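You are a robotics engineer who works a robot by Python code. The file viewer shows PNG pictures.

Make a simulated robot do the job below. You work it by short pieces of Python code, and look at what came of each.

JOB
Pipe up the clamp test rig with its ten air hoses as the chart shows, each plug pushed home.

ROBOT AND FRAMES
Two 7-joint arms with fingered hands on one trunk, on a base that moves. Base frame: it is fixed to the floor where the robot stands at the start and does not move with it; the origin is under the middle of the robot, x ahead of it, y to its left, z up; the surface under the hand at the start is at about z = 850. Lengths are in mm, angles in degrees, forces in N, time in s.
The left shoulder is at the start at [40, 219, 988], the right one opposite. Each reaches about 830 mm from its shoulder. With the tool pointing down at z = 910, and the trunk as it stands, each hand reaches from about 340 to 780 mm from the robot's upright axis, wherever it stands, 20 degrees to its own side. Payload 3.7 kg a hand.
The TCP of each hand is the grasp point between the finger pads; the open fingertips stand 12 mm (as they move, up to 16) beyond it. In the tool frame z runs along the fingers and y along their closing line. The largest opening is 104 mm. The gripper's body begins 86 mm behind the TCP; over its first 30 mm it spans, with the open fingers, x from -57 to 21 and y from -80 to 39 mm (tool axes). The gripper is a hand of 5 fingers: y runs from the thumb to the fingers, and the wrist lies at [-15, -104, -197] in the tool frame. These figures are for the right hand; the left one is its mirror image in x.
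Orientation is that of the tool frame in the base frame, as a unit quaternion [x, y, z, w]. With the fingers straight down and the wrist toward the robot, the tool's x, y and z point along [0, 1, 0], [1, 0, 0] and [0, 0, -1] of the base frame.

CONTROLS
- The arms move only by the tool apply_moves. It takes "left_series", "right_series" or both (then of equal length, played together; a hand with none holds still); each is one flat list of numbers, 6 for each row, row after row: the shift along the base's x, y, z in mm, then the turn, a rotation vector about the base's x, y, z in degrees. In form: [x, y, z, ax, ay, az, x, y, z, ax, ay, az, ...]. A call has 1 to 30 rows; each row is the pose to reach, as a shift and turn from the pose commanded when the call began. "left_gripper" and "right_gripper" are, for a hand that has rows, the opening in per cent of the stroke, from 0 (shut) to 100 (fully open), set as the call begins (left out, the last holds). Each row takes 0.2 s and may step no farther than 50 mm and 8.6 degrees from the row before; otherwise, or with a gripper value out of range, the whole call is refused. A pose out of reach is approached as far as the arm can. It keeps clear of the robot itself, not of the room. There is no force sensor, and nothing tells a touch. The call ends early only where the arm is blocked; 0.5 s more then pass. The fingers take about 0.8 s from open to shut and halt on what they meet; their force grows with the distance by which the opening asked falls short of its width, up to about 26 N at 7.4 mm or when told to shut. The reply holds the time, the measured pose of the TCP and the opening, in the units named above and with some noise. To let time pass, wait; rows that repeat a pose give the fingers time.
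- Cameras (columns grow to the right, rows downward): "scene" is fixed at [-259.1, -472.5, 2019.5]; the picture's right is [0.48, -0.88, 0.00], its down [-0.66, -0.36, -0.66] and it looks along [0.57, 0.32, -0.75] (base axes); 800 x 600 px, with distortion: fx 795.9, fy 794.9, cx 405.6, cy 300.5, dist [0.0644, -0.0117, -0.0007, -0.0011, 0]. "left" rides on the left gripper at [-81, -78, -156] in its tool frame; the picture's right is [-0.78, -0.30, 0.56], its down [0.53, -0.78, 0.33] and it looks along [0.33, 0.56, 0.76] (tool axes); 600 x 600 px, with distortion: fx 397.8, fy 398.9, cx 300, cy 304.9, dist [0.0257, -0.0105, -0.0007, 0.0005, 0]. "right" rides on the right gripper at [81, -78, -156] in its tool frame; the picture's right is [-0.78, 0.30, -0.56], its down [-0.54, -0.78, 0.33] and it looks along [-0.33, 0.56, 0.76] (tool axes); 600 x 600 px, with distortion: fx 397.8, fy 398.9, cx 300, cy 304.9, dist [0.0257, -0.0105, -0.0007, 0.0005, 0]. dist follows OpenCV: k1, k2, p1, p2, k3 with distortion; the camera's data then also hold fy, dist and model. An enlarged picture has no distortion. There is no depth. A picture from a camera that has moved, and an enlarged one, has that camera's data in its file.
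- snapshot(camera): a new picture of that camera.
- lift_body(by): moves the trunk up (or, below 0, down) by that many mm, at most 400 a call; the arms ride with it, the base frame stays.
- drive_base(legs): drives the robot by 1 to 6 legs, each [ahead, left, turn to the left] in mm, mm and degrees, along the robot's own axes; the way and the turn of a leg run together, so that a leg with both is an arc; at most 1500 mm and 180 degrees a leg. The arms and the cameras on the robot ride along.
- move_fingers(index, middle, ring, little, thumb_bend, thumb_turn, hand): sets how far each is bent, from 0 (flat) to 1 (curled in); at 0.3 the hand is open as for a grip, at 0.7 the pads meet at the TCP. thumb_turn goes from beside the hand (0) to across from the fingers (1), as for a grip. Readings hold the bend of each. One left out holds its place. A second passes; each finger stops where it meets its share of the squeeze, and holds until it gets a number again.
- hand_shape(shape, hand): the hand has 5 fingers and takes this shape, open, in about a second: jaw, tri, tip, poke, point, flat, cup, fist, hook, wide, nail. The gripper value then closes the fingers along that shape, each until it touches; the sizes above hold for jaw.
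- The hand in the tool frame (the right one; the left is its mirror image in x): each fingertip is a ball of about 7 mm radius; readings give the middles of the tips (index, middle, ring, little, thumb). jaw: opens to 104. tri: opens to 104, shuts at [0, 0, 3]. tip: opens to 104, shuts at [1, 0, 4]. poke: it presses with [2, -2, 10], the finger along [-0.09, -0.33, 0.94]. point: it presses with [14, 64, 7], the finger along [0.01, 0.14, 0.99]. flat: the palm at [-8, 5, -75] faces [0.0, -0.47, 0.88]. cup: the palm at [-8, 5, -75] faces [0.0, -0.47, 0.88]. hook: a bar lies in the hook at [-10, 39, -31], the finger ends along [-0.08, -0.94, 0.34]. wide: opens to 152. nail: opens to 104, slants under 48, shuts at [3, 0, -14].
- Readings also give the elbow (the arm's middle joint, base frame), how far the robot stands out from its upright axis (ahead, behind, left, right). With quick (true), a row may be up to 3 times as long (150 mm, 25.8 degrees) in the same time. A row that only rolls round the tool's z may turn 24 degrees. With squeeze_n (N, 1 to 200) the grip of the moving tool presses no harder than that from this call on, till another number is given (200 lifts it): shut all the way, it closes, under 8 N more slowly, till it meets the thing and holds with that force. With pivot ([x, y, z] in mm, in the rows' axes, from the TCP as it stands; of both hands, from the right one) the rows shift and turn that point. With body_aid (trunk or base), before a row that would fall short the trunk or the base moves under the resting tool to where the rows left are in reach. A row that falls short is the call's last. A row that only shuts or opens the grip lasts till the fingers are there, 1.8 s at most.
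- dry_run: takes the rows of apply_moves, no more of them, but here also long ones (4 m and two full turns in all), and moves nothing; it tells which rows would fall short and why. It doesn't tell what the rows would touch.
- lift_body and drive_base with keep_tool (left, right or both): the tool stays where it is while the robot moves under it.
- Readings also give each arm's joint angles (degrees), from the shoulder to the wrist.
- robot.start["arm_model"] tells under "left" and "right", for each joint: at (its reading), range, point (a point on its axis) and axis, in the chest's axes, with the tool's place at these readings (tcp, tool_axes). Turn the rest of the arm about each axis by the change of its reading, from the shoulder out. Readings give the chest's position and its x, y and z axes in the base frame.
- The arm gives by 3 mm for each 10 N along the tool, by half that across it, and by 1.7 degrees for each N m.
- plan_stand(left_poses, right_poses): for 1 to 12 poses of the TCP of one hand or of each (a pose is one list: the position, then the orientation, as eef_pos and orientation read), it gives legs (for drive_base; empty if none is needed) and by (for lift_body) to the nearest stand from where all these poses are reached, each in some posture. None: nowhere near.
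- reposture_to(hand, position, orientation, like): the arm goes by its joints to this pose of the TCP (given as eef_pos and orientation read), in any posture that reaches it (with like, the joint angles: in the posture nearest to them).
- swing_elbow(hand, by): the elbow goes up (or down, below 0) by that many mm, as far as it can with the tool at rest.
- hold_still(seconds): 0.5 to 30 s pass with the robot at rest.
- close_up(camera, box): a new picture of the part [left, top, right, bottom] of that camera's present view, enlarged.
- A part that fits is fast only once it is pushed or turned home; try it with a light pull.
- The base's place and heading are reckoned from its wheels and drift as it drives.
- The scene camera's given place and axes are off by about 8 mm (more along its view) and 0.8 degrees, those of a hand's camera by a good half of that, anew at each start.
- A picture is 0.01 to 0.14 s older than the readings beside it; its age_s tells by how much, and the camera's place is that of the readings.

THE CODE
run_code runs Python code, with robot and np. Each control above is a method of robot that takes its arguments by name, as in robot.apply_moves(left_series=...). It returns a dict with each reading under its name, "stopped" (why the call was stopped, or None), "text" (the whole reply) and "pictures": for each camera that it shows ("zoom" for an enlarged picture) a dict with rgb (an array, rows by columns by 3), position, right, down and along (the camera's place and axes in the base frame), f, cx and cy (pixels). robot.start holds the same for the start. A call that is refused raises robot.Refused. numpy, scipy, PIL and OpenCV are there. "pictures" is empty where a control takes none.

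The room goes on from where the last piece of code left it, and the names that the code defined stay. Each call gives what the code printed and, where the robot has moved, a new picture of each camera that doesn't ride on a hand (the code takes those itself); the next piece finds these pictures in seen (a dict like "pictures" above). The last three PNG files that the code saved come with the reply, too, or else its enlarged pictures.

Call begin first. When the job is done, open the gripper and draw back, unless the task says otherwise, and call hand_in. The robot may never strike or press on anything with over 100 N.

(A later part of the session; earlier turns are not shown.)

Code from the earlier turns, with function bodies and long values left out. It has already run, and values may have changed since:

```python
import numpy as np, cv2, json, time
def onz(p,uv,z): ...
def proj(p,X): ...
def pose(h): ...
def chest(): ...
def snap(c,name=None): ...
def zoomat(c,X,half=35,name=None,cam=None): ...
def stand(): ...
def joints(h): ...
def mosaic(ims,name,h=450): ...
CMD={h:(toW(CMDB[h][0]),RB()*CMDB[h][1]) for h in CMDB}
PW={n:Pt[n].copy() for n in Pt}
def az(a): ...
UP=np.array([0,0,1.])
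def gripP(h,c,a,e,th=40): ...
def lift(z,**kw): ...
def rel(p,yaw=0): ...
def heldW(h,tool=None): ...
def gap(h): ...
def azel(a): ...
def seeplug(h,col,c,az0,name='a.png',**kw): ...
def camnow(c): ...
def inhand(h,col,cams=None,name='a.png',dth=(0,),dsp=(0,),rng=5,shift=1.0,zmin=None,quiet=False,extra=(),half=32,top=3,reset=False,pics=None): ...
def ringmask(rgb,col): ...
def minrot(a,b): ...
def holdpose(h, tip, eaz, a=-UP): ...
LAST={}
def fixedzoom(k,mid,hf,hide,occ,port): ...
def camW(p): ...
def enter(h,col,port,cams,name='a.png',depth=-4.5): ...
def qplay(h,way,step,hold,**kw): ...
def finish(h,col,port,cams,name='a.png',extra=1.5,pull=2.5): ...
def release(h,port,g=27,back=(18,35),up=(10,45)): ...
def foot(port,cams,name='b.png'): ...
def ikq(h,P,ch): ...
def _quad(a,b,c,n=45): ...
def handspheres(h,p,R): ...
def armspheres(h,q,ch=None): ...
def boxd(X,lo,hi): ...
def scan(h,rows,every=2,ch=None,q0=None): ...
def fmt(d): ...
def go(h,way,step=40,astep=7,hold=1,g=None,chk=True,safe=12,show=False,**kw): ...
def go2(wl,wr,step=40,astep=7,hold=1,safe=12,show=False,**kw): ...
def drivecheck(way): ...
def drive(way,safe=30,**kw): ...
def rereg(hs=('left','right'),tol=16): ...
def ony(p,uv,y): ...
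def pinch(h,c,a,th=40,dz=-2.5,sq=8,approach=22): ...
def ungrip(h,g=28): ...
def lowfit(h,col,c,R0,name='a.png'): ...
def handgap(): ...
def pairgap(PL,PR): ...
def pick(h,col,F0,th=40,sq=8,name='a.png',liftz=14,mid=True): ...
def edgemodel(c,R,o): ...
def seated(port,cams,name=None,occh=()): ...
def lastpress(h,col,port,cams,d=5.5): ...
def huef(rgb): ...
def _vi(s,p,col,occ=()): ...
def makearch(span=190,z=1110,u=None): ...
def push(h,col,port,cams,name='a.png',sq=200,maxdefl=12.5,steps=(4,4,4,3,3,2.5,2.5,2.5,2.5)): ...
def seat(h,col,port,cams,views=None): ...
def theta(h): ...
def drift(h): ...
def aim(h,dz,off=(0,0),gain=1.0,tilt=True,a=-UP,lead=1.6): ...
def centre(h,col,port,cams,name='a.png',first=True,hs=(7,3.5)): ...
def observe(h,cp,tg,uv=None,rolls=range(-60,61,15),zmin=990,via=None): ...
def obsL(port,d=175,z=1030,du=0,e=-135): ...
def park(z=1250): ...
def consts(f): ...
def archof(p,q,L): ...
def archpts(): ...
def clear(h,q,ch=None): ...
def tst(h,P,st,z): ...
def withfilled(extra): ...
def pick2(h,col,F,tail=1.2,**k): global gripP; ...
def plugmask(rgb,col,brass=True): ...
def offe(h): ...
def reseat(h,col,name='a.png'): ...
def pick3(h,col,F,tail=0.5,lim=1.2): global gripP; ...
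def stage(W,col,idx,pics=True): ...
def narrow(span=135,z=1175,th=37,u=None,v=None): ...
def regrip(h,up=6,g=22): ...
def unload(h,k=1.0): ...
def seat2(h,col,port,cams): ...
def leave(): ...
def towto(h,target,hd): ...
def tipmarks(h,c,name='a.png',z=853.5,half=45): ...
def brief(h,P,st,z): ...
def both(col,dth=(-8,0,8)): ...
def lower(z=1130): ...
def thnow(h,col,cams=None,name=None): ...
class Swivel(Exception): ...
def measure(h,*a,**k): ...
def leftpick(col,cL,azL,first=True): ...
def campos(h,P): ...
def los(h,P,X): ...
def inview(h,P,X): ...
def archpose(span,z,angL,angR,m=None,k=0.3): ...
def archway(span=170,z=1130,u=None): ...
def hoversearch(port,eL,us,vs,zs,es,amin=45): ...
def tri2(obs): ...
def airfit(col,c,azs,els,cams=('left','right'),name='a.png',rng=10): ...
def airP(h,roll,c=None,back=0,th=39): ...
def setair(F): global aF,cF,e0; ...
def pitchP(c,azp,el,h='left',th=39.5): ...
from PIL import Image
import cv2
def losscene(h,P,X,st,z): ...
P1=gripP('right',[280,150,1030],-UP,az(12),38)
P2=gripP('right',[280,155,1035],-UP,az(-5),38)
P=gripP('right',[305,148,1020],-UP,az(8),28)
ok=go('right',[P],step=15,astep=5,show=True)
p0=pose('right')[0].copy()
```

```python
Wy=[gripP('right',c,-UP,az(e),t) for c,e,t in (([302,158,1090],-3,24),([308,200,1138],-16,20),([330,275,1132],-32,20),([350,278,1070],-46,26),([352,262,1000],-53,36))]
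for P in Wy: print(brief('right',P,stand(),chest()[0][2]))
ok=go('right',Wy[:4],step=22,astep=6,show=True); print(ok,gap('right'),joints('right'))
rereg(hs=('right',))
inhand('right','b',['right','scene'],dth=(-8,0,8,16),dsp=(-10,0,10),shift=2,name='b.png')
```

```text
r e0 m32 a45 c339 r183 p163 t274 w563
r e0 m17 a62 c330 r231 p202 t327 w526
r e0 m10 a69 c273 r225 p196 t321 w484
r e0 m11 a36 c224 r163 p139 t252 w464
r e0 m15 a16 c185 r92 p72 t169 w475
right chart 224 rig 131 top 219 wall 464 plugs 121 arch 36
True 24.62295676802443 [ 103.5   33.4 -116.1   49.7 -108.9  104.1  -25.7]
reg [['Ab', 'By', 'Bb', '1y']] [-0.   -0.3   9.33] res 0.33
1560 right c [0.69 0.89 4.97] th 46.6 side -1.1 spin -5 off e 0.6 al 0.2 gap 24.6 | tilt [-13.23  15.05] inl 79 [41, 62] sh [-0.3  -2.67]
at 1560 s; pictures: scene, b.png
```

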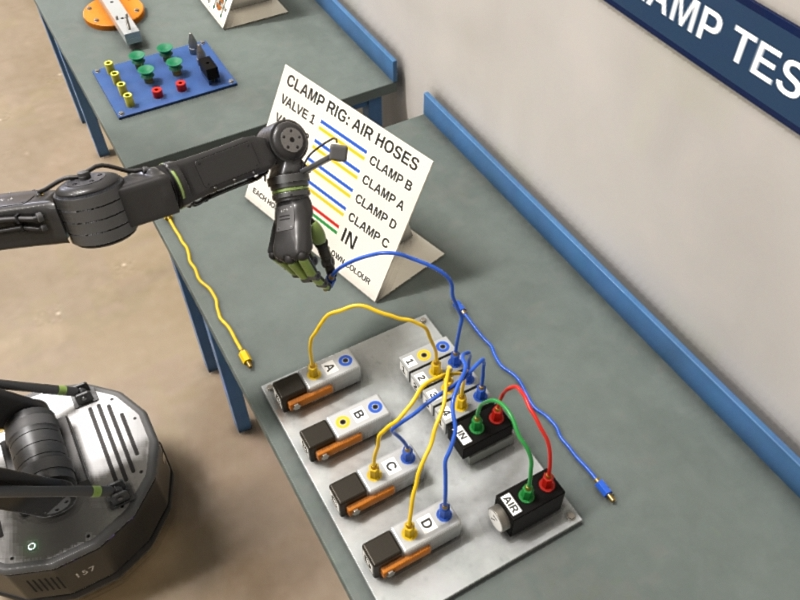

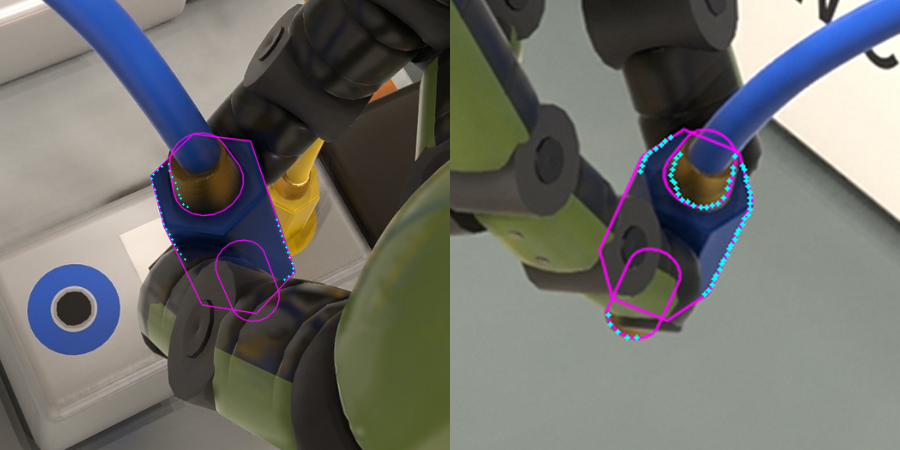

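```python
p='Ab'; cams=['right','scene']
Wy=[gripP('right',[353,262,1000],-UP,az(-55),36),holdpose('right',PW[p]+[1,3,32],-60)]
for P in Wy+[holdpose('right',PW[p]+[0,0,-12],-60)]: print(brief('right',P,stand(),chest()[0][2]))
ok=go('right',Wy,step=16,astep=5,show=True,safe=-5); print(ok,gap('right'),joints('right'))
M=measure('right','b',p,cams,dth=(-8,-4,0,4,8),dsp=(-10,0,10),top=3,rng=6)
mosaic([zoomat(k,PW[p]+[0,0,30],60)['rgb'] for k in ('right','scene')],'c.png',480)
```

```text
r e0 m15 a17 c180 r92 p73 t169 w471
r e0 m17 a9 c145 r52 p33 t116 w482
r e0 m22 a5 c125 r8 p7 t72 w483
right chart 145 rig 52 top 116 wall 466 plugs 33 arch 9
True 24.62295676802443 [  86.3   26.3 -120.7   36.8 -116.7   96.2   -0.1]
1562 r Ab tip [ 1.86  0.17 29.34] tilt [ 0.7 -1.7] | c [-0.94 -0.99  6.28] th 45.1 side -1.1 spin -2 gap 24.6 inl 82 [35, 70] sh [-0.5  0.1] rg [(386, 0), (119, 90)] defl [-1.  -3.1 -0.6]
at 1562 s; pictures: scene, a.png, c.png
```

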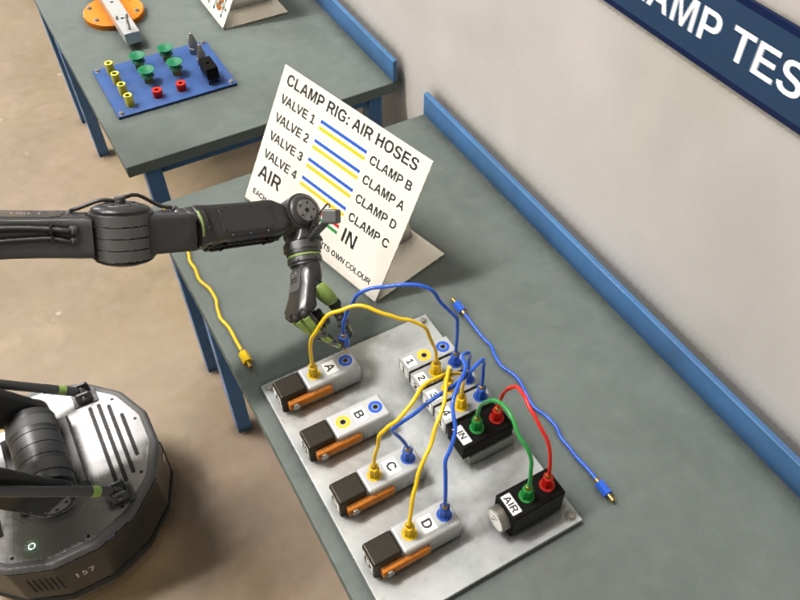

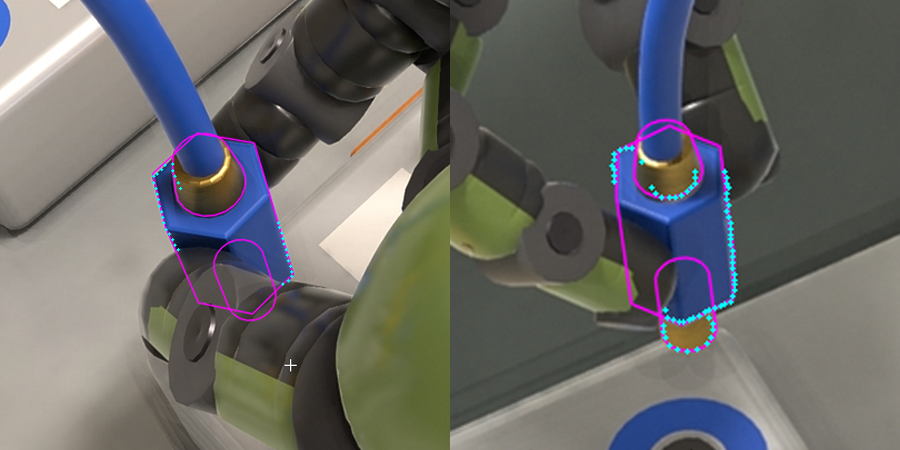

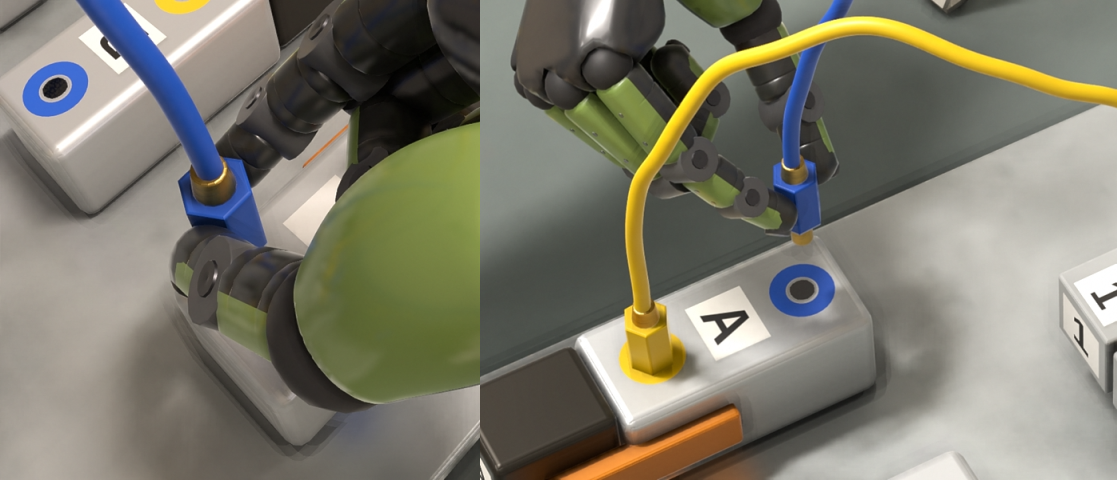

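```python
r=centre('right','b',p,cams,first=False,hs=(12,5,3.0)); print(r,offe('right'))
```

```text
1564 r Ab tip [ 0.42  0.21 11.85] tilt [0.9 1.2] | c [-1.62 -0.97  7.11] th 45.8 side -2.3 spin -4 gap 24.4 inl 72 [34, 58] sh [-0.2 -0.1] rg [(247, 0), (120, 74)] defl [-1.  -3.3  0.2]
1565 r Ab tip [0.58 0.73 5.42] tilt [1.4 0.3] | c [-1.53 -0.51  7.12] th 44.9 side -3.8 spin -5 gap 24.3 inl 64 [32, 54] sh [ 0.1 -0.2] rg [(257, 0), (115, 64)] defl [-0.6 -2.4  0.7]
1566 r Ab tip [-0.51 -1.02  3.57] tilt [-0.6 -0.7] | c [-1.52 -0.32  7.19] th 44.8 side -2.9 spin -4 gap 24.3 inl 62 [33, 54] sh [ 0.1 -0.1] rg [(249, 0), (116, 57)] defl [-0.7 -3.   1.3]
1568 r Ab tip [-0.88 -0.49  3.17] tilt [-0.6 -0.7] | c [-1.55 -0.29  7.24] th 44.7 side -2.9 spin -4 gap 24.3 inl 63 [32, 50] sh [ 0.1 -0. ] rg [(231, 0), (116, 57)] defl [-1.5 -3.5  1.7]
1568 r Ab tip [-0.02  1.45  1.5 ] tilt [-1.5 -0.5] | c [-1.81 -0.5   7.38] th 45.3 side -2.1 spin -4 gap 25.1 inl 70 [31, 60] sh [-0.2  0. ] rg [(249, 0), (118, 57)] defl [-1.2 -2.5  1. ]
1569 r Ab tip [ 0.43 -0.15  2.28] tilt [-1.2 -0.5] | c [-1.79 -0.6   7.33] th 45.3 side -2.4 spin -4 gap 25.1 inl 63 [30, 59] sh [-0.1  0.1] rg [(255, 0), (116, 55)] defl [-1.  -2.7  1. ]
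True (0.349620005338612, 4.021552868557233)
at 1569 s; pictures: scene, a.png
```

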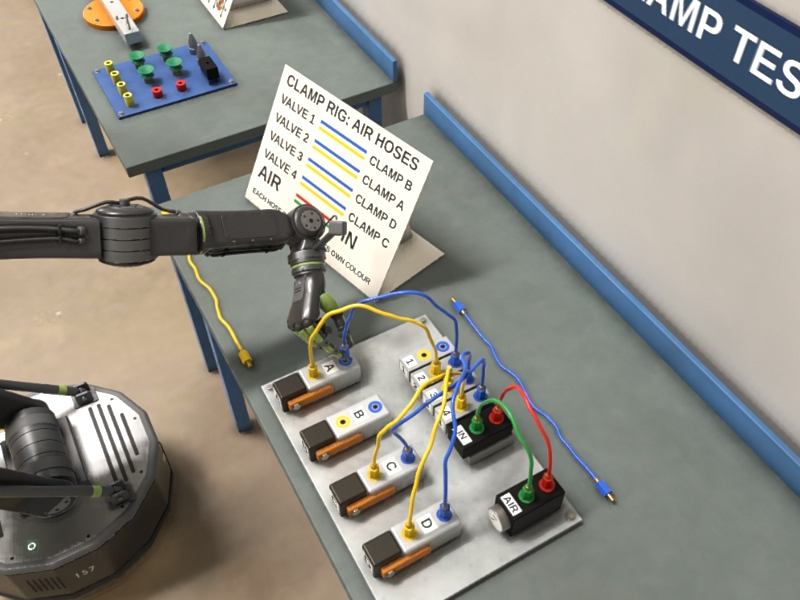

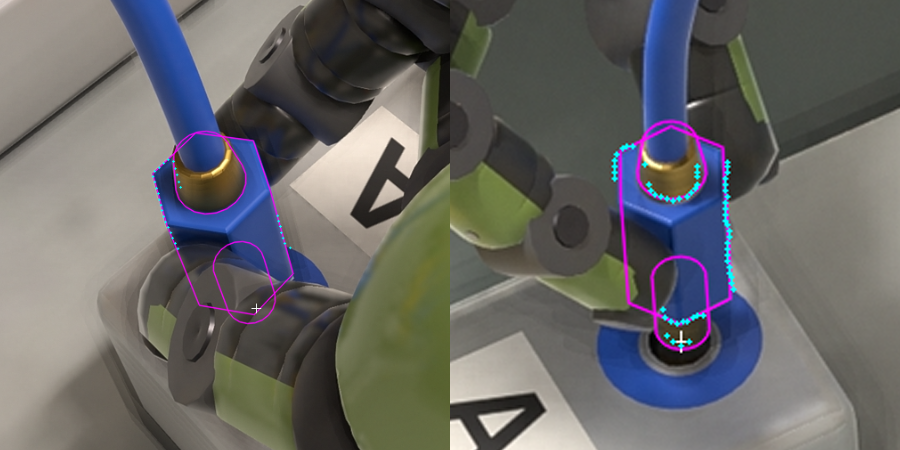

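```python
r=seat2('right','b',p,cams); print(r,gap('right'))
```

```text
1571 r Ab tip [-0.85 -0.54 -2.92] tilt [-3.2 -2.2] | c [-1.29 -0.57  6.89] th 44.8 side 0.3 spin -4 gap 24.7 inl 60 [27, 52] sh [-0.4  0.1] rg [(238, 8), (105, 38)] defl [-1.  -2.3  1.9]
entered True
1573 r Ab tip [-0.17 -0.21 -6.12] tilt [-2.1 -2.5] | c [-1.18 -0.54  6.35] th 44.1 side -0.6 spin -5 gap 23.6 inl 50 [22, 44] sh [-0.2 -0.3] rg [(225, 0), (110, 35)] defl [-1.  -2.1  2.2]
1574 r Ab tip [-0.09  0.11 -5.97] tilt [-0.9  1.6] | c [0.09 0.06 5.5 ] th 47.2 side -3.7 spin 1 gap 22.9 inl 46 [28, 41] sh [-0.3  0. ] rg [(218, 0), (104, 29)] defl [-1.2 -2.2  4.9]
1574 r Ab tip [-0.01  0.2  -6.91] tilt [0.1 2.3] | c [0.34 0.24 5.56] th 47.4 side -5.0 spin 6 gap 23.5 inl 44 [28, 34] sh [-0.2 -0.1] rg [(211, 0), (98, 31)] defl [-2.1 -2.5  7.8]
1576 r Ab tip [  0.03   0.13 -10.45] tilt [0.1 0.9] | c [0.69 0.27 5.36] th 46.2 side -4.4 spin 0 gap 23.5 inl 39 [27, 34] sh [-0.4  0.1] rg [(207, 0), (99, 21)] defl [-2.6 -2.4  6.8]
pushed True
1576 r Ab tip [  0.06   0.12 -11.33] tilt [0.2 0.8] | c [0.72 0.2  5.03] th 45.9 side -4.5 spin 2 gap 23.5 inl 45 [26, 35] sh [-0.2  0.1] rg [(198, 0), (97, 19)] defl [-2.7 -2.6  6.7]
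1578 r Ab tip [  0.06  -0.01 -10.77] tilt [ 0.4 -0. ] | c [-0.26  0.07  5.5 ] th 44.8 side -4.0 spin 4 gap 23.8 inl 39 [25, 34] sh [-0.3 -0.1] rg [(221, 8), (106, 20)] defl [-0.9 -2.8 -0.1]
   depth pressed -11.33 pulled -10.77
holds False
False 22.670024261125086
at 1579 s; pictures: scene, a.png, b.png
```

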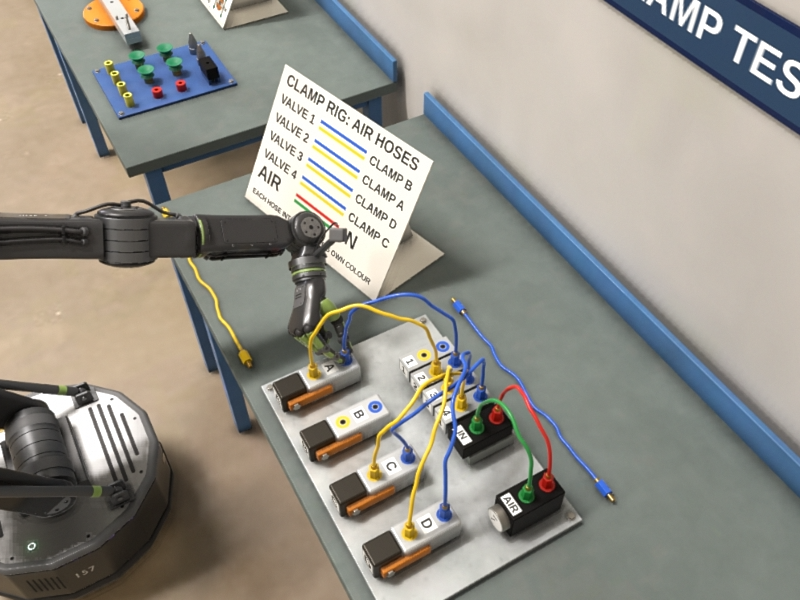

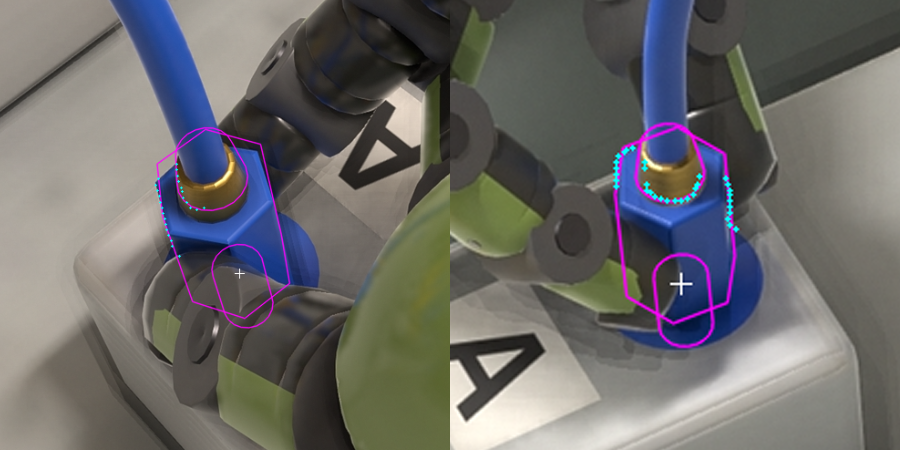

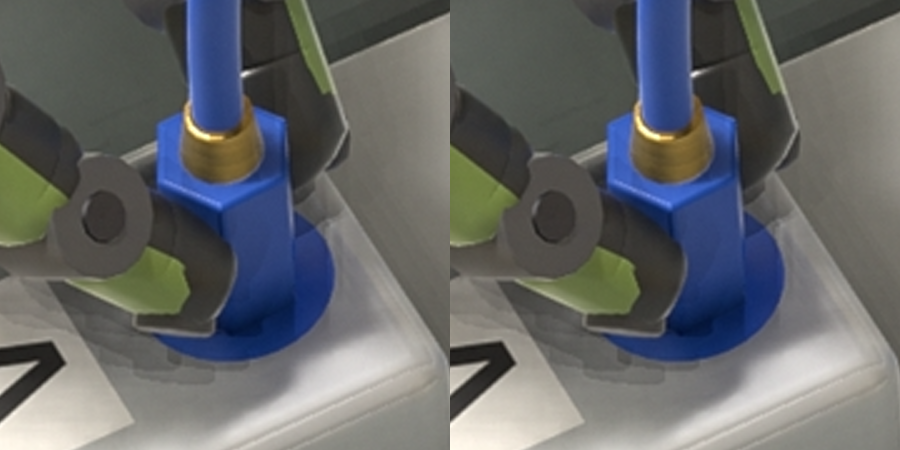

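```python
def home(h,col,p,cams,d=9,base=0.0):
    lastpress(h,col,p,cams,d=d)
    # light pull
    dz=pose(h)[0][2]-CMD[h][0][2]-base
    qplay(h,[(CMD[h][0]+[0,0,dz+2.5],None)],3,3); measure(h,col,p,cams); z1=LAST[h]['err'][2]
    lastpress(h,col,p,cams,d=7)
    return z1
print(home('right','b',p,cams,d=9.5,base=1.0))
release('right',p,g=24,back=(18,40),up=(10,50))
_=seated(p,['right','scene'],'a.png',occh=['right'])
```

```text
1580 r Ab tip [  0.07  -0.01 -11.55] tilt [ 0.4 -0. ] | c [1.18 0.47 4.99] th 45.4 side -4.2 spin 3 gap 23.0 inl 39 [24, 36] sh [-0.3  0.1] rg [(216, 0), (103, 17)] defl [-3.4 -1.8  9.2]
1583 r Ab tip [  0.39  -1.47 -10.99] tilt [ 0.8 -2.3] | c [0.42 0.44 5.65] th 42.5 side -3.3 spin -1 gap 22.9 inl 39 [22, 34] sh [-0.1 -0.1] rg [(213, 0), (103, 17)] defl [-1.3 -2.6 -0.7]
1584 r Ab tip [ -0.02   0.   -11.55] tilt [-0.2  0.1] | c [0.41 0.49 5.16] th 45.4 side -3.8 spin 2 gap 22.0 inl 34 [26, 25] sh [-0.1  0. ] rg [(220, 0), (94, 16)] defl [-2.8 -2.7  5.4]
-10.988246612666558
Ab gap under body -0.18 mm tilt [-0.7 -0.5] score 0.76 ['right', 'scene']
at 1589 s; pictures: scene, a.png
```

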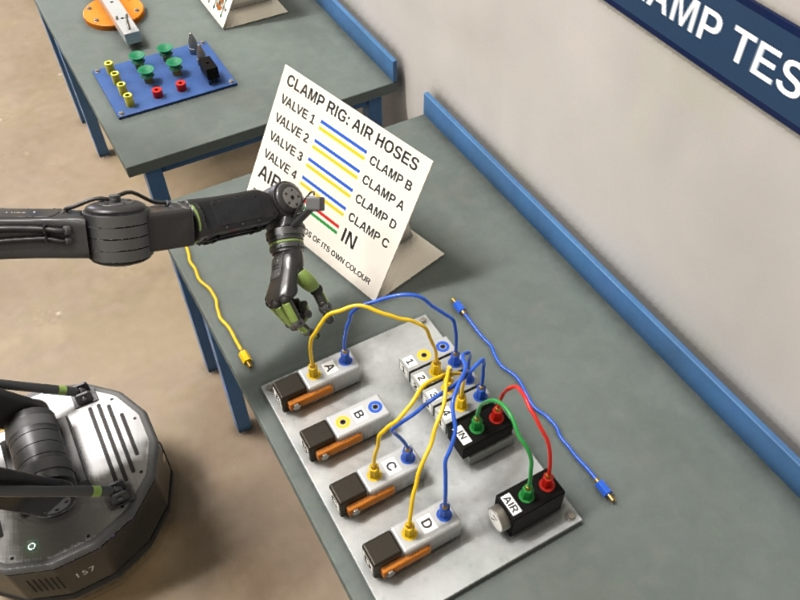

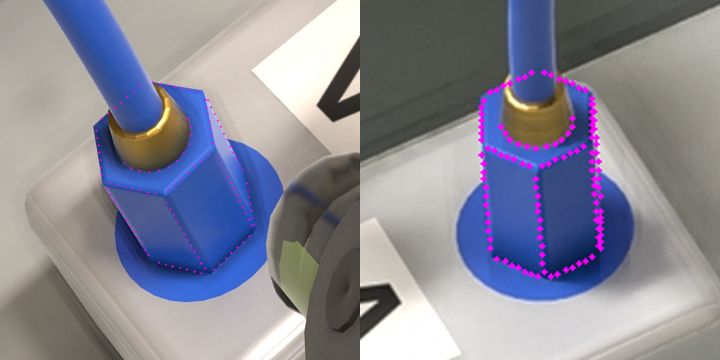

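```python
c0=pose('right')[0]; print(np.round(c0))
Wy=[(c0+[-10,30,70],None),gripP('right',[290,370,1130],-UP,az(-40),36),gripP('right',[230,420,1170],-UP,az(0),38),gripP('right',[200,440,1170],-UP,az(35),38)]
ok=go('right',Wy,show=True); print(ok,joints('right'))
def overlay_arch(name='c.png',X=(400,150,980),half=240):
    ims=[]
    for c in ('scene','right'):
        Z=snap(c) if c!='scene' else zoomat('scene',np.array(X,float),half)
        im=np.ascontiguousarray(Z['rgb']).copy()
        for x in archpts():
            q=np.ravel(proj(Z,x))
            if np.all(np.abs(q)<3000): cv2.circle(im,(int(q[0]),int(q[1])),2,(255,0,255),-1)
        ims.append(im)
    mosaic(ims,name,620)
overlay_arch()
zs=zoomat('scene',np.array([200,585,857.]),250); Image.fromarray(zs['rgb']).save('b.png'); print(zs['rgb'].shape)
```

```text
[328. 285. 969.]
right chart 170 rig 98 top 161 wall 499 plugs 76 arch 41
True [ 139.5   83.  -117.   134.3 -117.2   80.7  -61.1]
(602, 800, 3)
at 1593 s; pictures: scene, c.png, b.png
```

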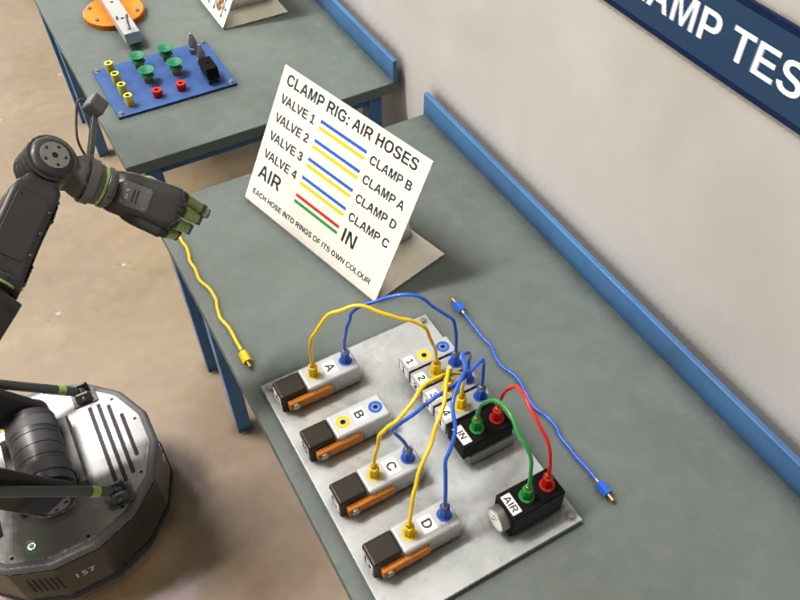

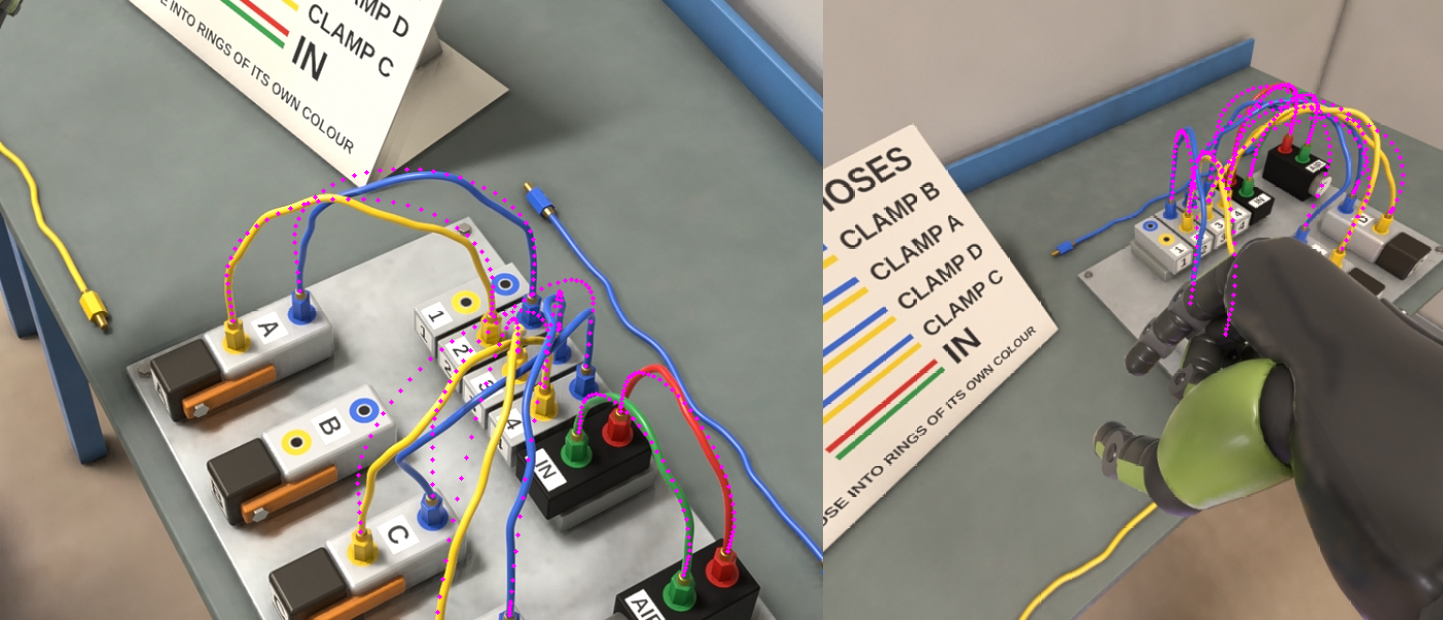

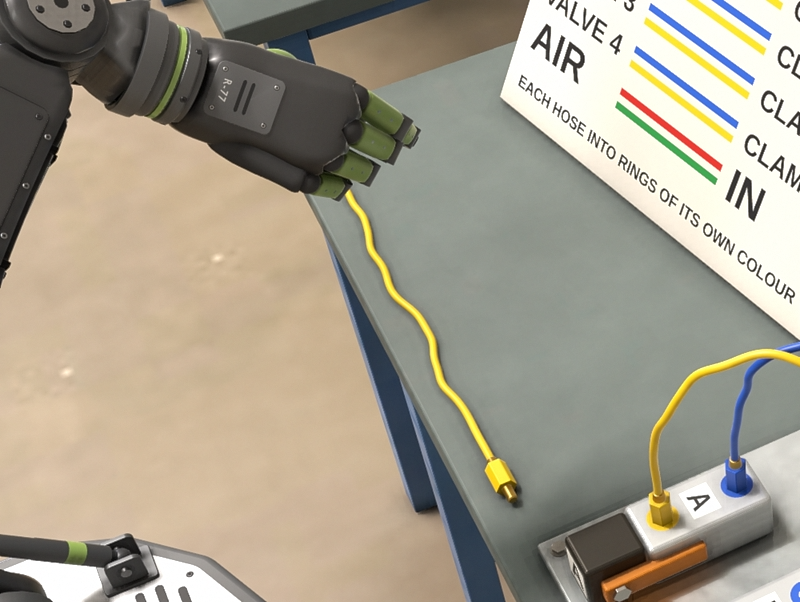

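```python
cR=onz(zs,(499,472),857.2); tp=onz(zs,(514,501),857.2); azR=azel(tp-cR)[0]; print(cR,azR)
ok=go2([rel([430,200,1290],-25)],[gripP('right',[190,600,1230],-UP,az(45),38)],show=True); print(ok)
drive([(-265,585,0)]); lift(1120)
print(np.round(pose('right')[0]),np.round(pose('left')[0]),joints('right'),joints('left'))
aRp=az(azR)
way=[gripP('right',cR+[-20,30,200],aRp,-UP,65),gripP('right',cR+[0,0,75],aRp,-UP,40)]
print(tst('right',gripP('right',cR,aRp,-UP,39),stand(),1120),[round(pairgap(CMD['left'],w)) for w in way])
```

```text
[207.32 375.5  857.2 ] -90.92211545489305
left chart 378 rig 763 top 491 wall 658 plugs 788 arch 762
right chart 369 rig 315 top 345 wall 684 plugs 312 arch 256
True
drive chart 365 rig 352 top 399 wall 658 plugs 343 arch 271
stand [-266.78  589.77   -0.32]
[ 170.  420. 1138.] [ 163.  785. 1194.] [ 143.    54.4 -108.6  133.1 -101.7   81.1  -44.1] [116.5  52.6 -68.8 104.4  98.3 -94.2  31.8]
[ 104   15 -132  110 -126   98  -97] e0 m15 el[  80  302 1185] chart 206 rig 106 top 28 wall 642 plugs 135 arch 142 [206, 230]
at 1600 s; pictures: scene
```

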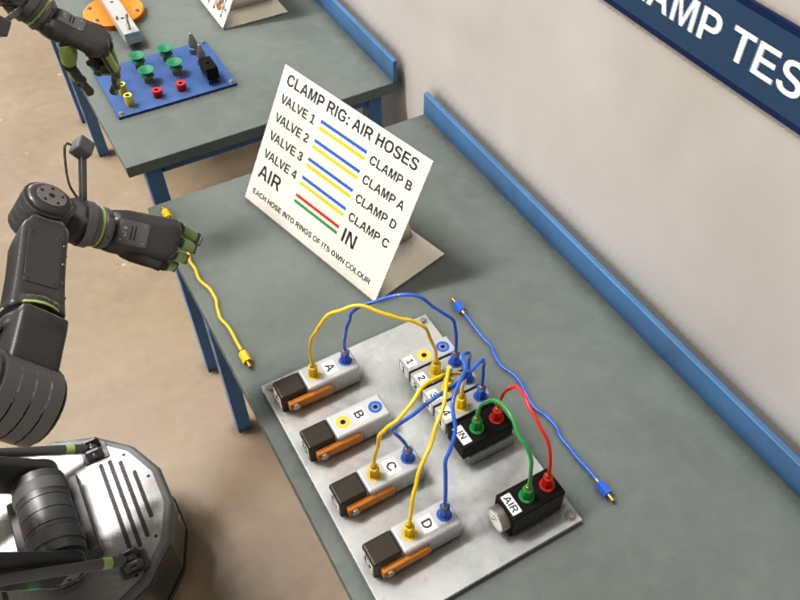

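```python
ok=go('right',way,g=28,show=True,hold=2); print(ok,pose('right')[0]-CMD['right'][0])
if ok: F=seeplug('right','y',cR,azR)
zs=zoomat('scene',np.array([200,805,857.]),70); Image.fromarray(zs['rgb']).save('b.png')
```

```text
right chart 232 rig 111 top 104 wall 642 plugs 132 arch 138
True [-0.98 -1.87  0.92]
plug [208.35 374.1  857.52] az,el [-90.18  -0.14] spin 0 inl 104 [116] sh []
   rel GP [  1.     1.4  -74.95] meas-cmd [ 0.03 -2.79  0.27]
at 1605 s; pictures: scene, a.png, b.png
```

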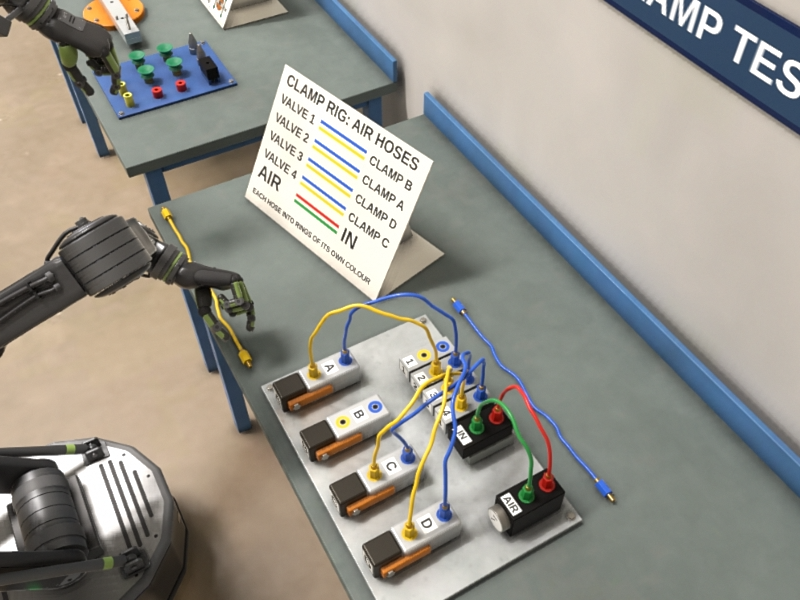

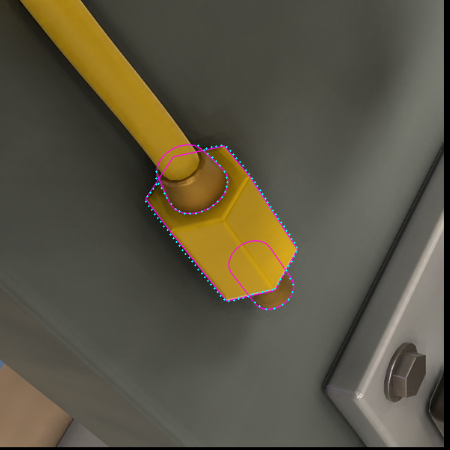

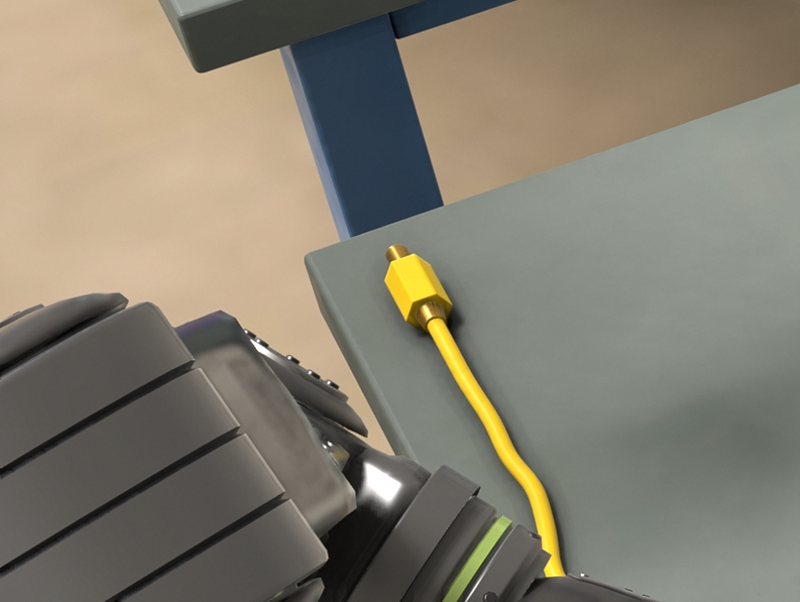

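```python
ok=pick3('right','y',F,tail=1,lim=-9); print(ok)
if ok:
    c,Q=heldW('right',CMD['right']); print(np.round(c,1))
    zs=zoomat('scene',np.array([200,805,857.]),70); Image.fromarray(zs['rgb']).save('c.png')
```

```text
bias [-1.06 -0.99  0.76] moved [-1.44 -0.32  0.9 ] [-90.19  -0.12] inl 92 [99]
  dz -1.5 plug-tips: up -0.3 across -1.5 along 0.6 defl [0.16 0.14 2.12] inl 80 [87]
  gap 27.1 -> 28.3
1611 right c [ 1.02 -1.64  5.18] th 41.0 side 0.4 spin -23 off e 1.0 al 1.9 gap 28.3 | tilt [  0.36 -57.27] inl 48 [48] sh []
  offe (1.0137112104856039, 1.8761103047191698)
  reseat 16 defl 3.6 z 860.4 gap 27.5
1616 right c [ 0.84 -0.43  3.36] th 40.7 side -1.8 spin -17 off e 0.2 al 0.0 gap 27.2 | tilt [ -1.91 -57.25] inl 49 [49] sh []
  offe (0.22377410045701127, 0.015458590208157753)
gap 26.1
True
[209.  376.9 870. ]
at 1617 s; pictures: scene, a.png, b.png, c.png
```

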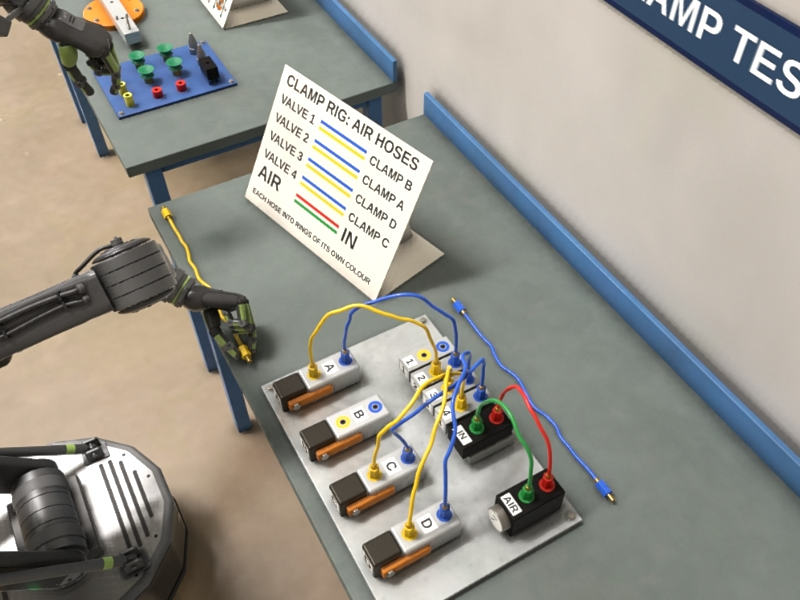

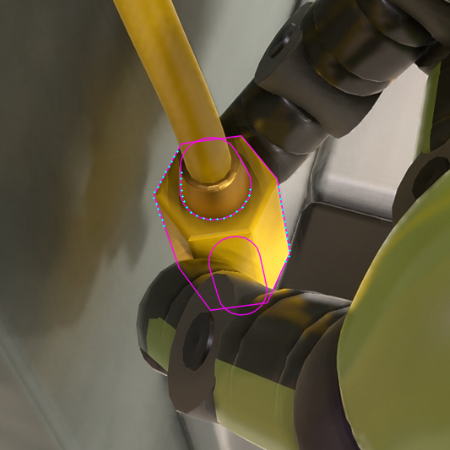

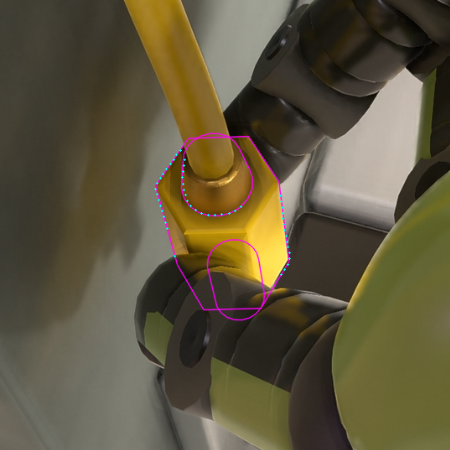

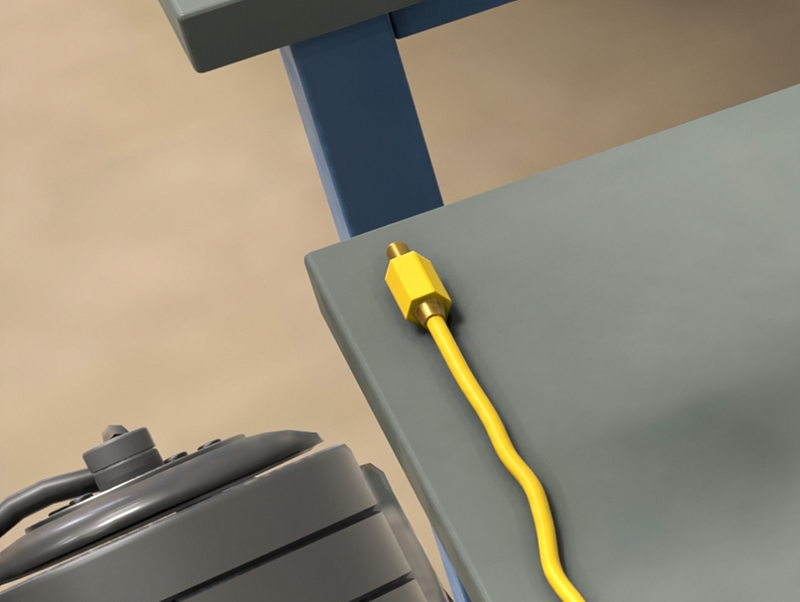

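```python
c,Q=heldW('right',CMD['right'])
print(go('right',[pitchP(c+[2,0,0],-91,10,h='right',th=40)],step=10,astep=4), gap('right'))
zs=zoomat('scene',np.array([200,805,857.]),70)
cL=onz(zs,(419,286),857.2); tp=onz(zs,(396,246),857.2); print(cL,azel(tp-cL))
aLp=az(azel(tp-cL)[0])
way=[gripP('left',cL+[-20,-10,190],aLp,-UP,62),gripP('left',cL+[0,0,75],aLp,-UP,40)]
print([round(pairgap(w,CMD['right'])) for w in way+[gripP('left',cL,aLp,-UP,39)]],tst('left',gripP('left',cL,aLp,-UP,39),stand(),1120))
ok=go('left',way,g=28,show=True,hold=2); print(ok,pose('left')[0]-CMD['left'][0])
if ok: F=seeplug('left','y',cL,azel(tp-cL)[0])
```

```text
True 26.38692858215977
[208.23 808.53 857.2 ] [90.9  0. ]
[115, 31, 34] [  97   22 -123  111   46 -106   77] e0 m9 el[  79  911 1145] chart 125 rig 349 top 28 wall 641 plugs 381 arch 389
left chart 158 rig 357 top 104 wall 641 plugs 384 arch 388
True [ 0.26  2.35 -0.08]
plug [209.56 812.84 857.71] az,el [88.82  0.48] spin -5 inl 95 [112] sh []
   rel GP [  1.64   1.58 -75.32] meas-cmd [-0.3   2.73  0.81]
at 1621 s; pictures: scene, a.png
```

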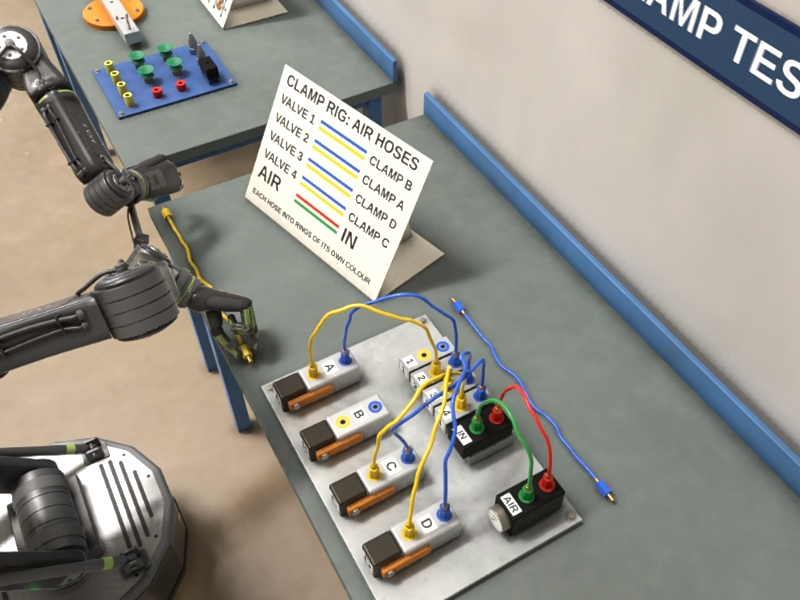

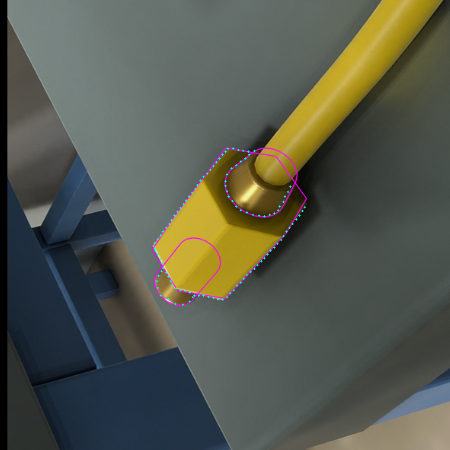

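```python
ok=pick3('left','y',F,tail=1,lim=-9); print(ok, pose('left')[0]-CMD['left'][0], pose('right')[0]-CMD['right'][0])
if ok:
    W=archway(span=175,z=1135,u=235)
    for w in W: print(brief('left',w[0],stand(),1120),'|',brief('right',w[1],stand(),1120))
```

```text
bias [-1.94  0.54  1.71] moved [ 0.3  -0.41 -0.42] [89.03  0.2 ] inl 74 [83]
  dz -1.5 plug-tips: up -0.7 across -0.8 along 1.6 defl [ 1.97 -1.01  1.6 ] inl 46 [58]
  dz -3.0 plug-tips: up -1.4 across -0.6 along 1.1 defl [ 2.54 -1.12  3.15] inl 45 [59]
  gap 26.8 -> 25.3
1628 left c [-1.88 -1.82  4.85] th 38.2 side 2.5 spin 17 off e 1.6 al -0.5 gap 25.3 | tilt [ 3.66 57.17] inl 36 [41] sh []
  offe (1.5755977790266045, -0.48298017353545386)
  reseat 16 defl 4.4 z 860.2 gap 25.9
1634 left c [-1.7  -1.03  4.47] th 39.6 side -0.4 spin 15 off e 0.8 al -0.2 gap 25.4 | tilt [ 0.73 57.29] inl 38 [41] sh []
  offe (0.7817286094829277, -0.16430246628351947)
gap 25.2
True [-0.95  0.87  0.68] [-0.07 -0.43  0.77]
pairgaps [68, 105, 124, 158, 189, 164]
l e0 m11 a388 c129 r350 p382 t42 w640 | r e0 m24 a118 c218 r92 p112 t67 w639
l e0 m14 a382 c131 r346 p376 t51 w638 | r e0 m23 a111 c223 r89 p107 t79 w638
l e0 m25 a405 c135 r384 p406 t73 w636 | r e0 m23 a118 c218 r100 p113 t84 w636
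l e0 m23 a456 c157 r454 p468 t124 w630 | r e0 m24 a133 c223 r131 p137 t122 w630
l e0 m27 a462 c198 r459 p466 t212 w621 | r e0 m28 a164 c257 r203 p196 t211 w621
l e0 m35 a452 c239 r474 p473 t300 w615 | r e0 m35 a218 c296 r284 p276 t300 w615
at 1634 s; pictures: scene, a.png, b.png
```

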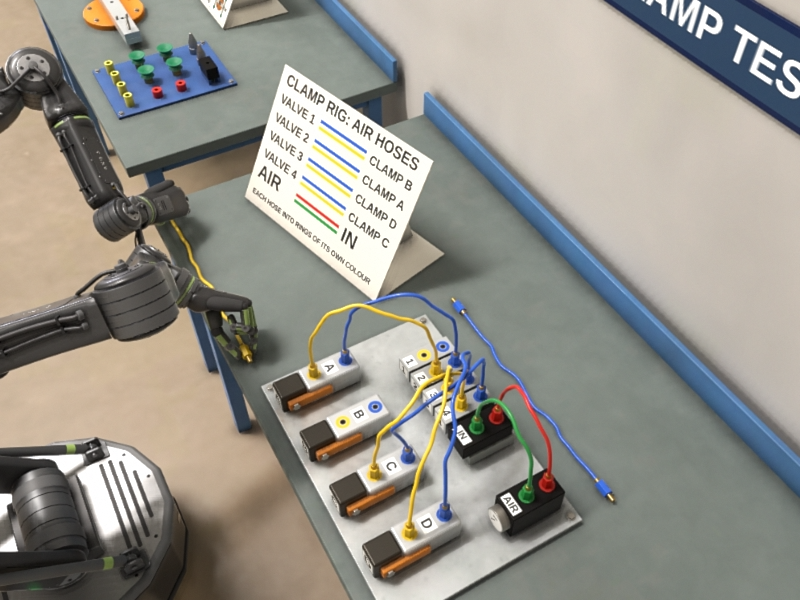

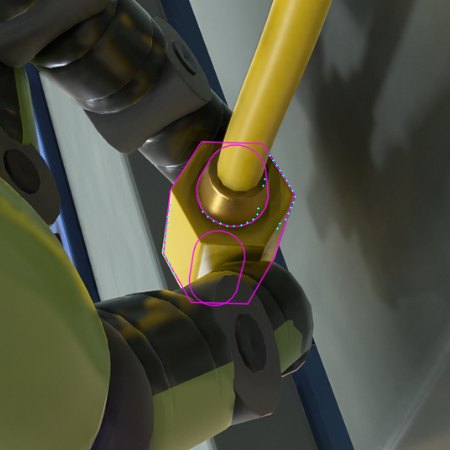

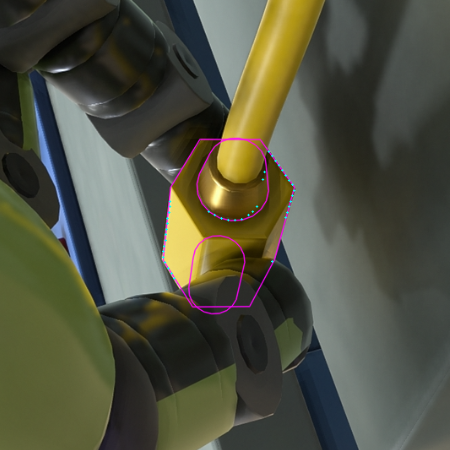

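```python
W=archway(span=175,z=1135,u=255)
ok=stage(W,'y',[0,1,2]); print(ok)
for h in ('left','right'): inhand(h,'y',[h],dth=(-8,0,8),dsp=(-10,0,10),shift=2,name='a.png' if h=='left' else 'b.png')
```

```text
pairgaps [68, 105, 124, 158, 189, 164]
0 True [26.8 25.3]
1 True [26.8 26. ]
2 True [24.8 26. ]
True
1639 left c [ 0.75 -1.21  5.84] th 37.5 side -0.5 spin 16 off e 0.3 al 2.0 gap 24.8 | tilt [-0.44 45.46] inl 49 [50] sh []
1639 right c [-0.01  0.02  3.38] th 44.1 side -1.0 spin -15 off e -0.2 al 0.8 gap 26.0 | tilt [ -1.18 -33.04] inl 41 [47] sh []
at 1640 s; pictures: scene, c.png, a.png, b.png
```

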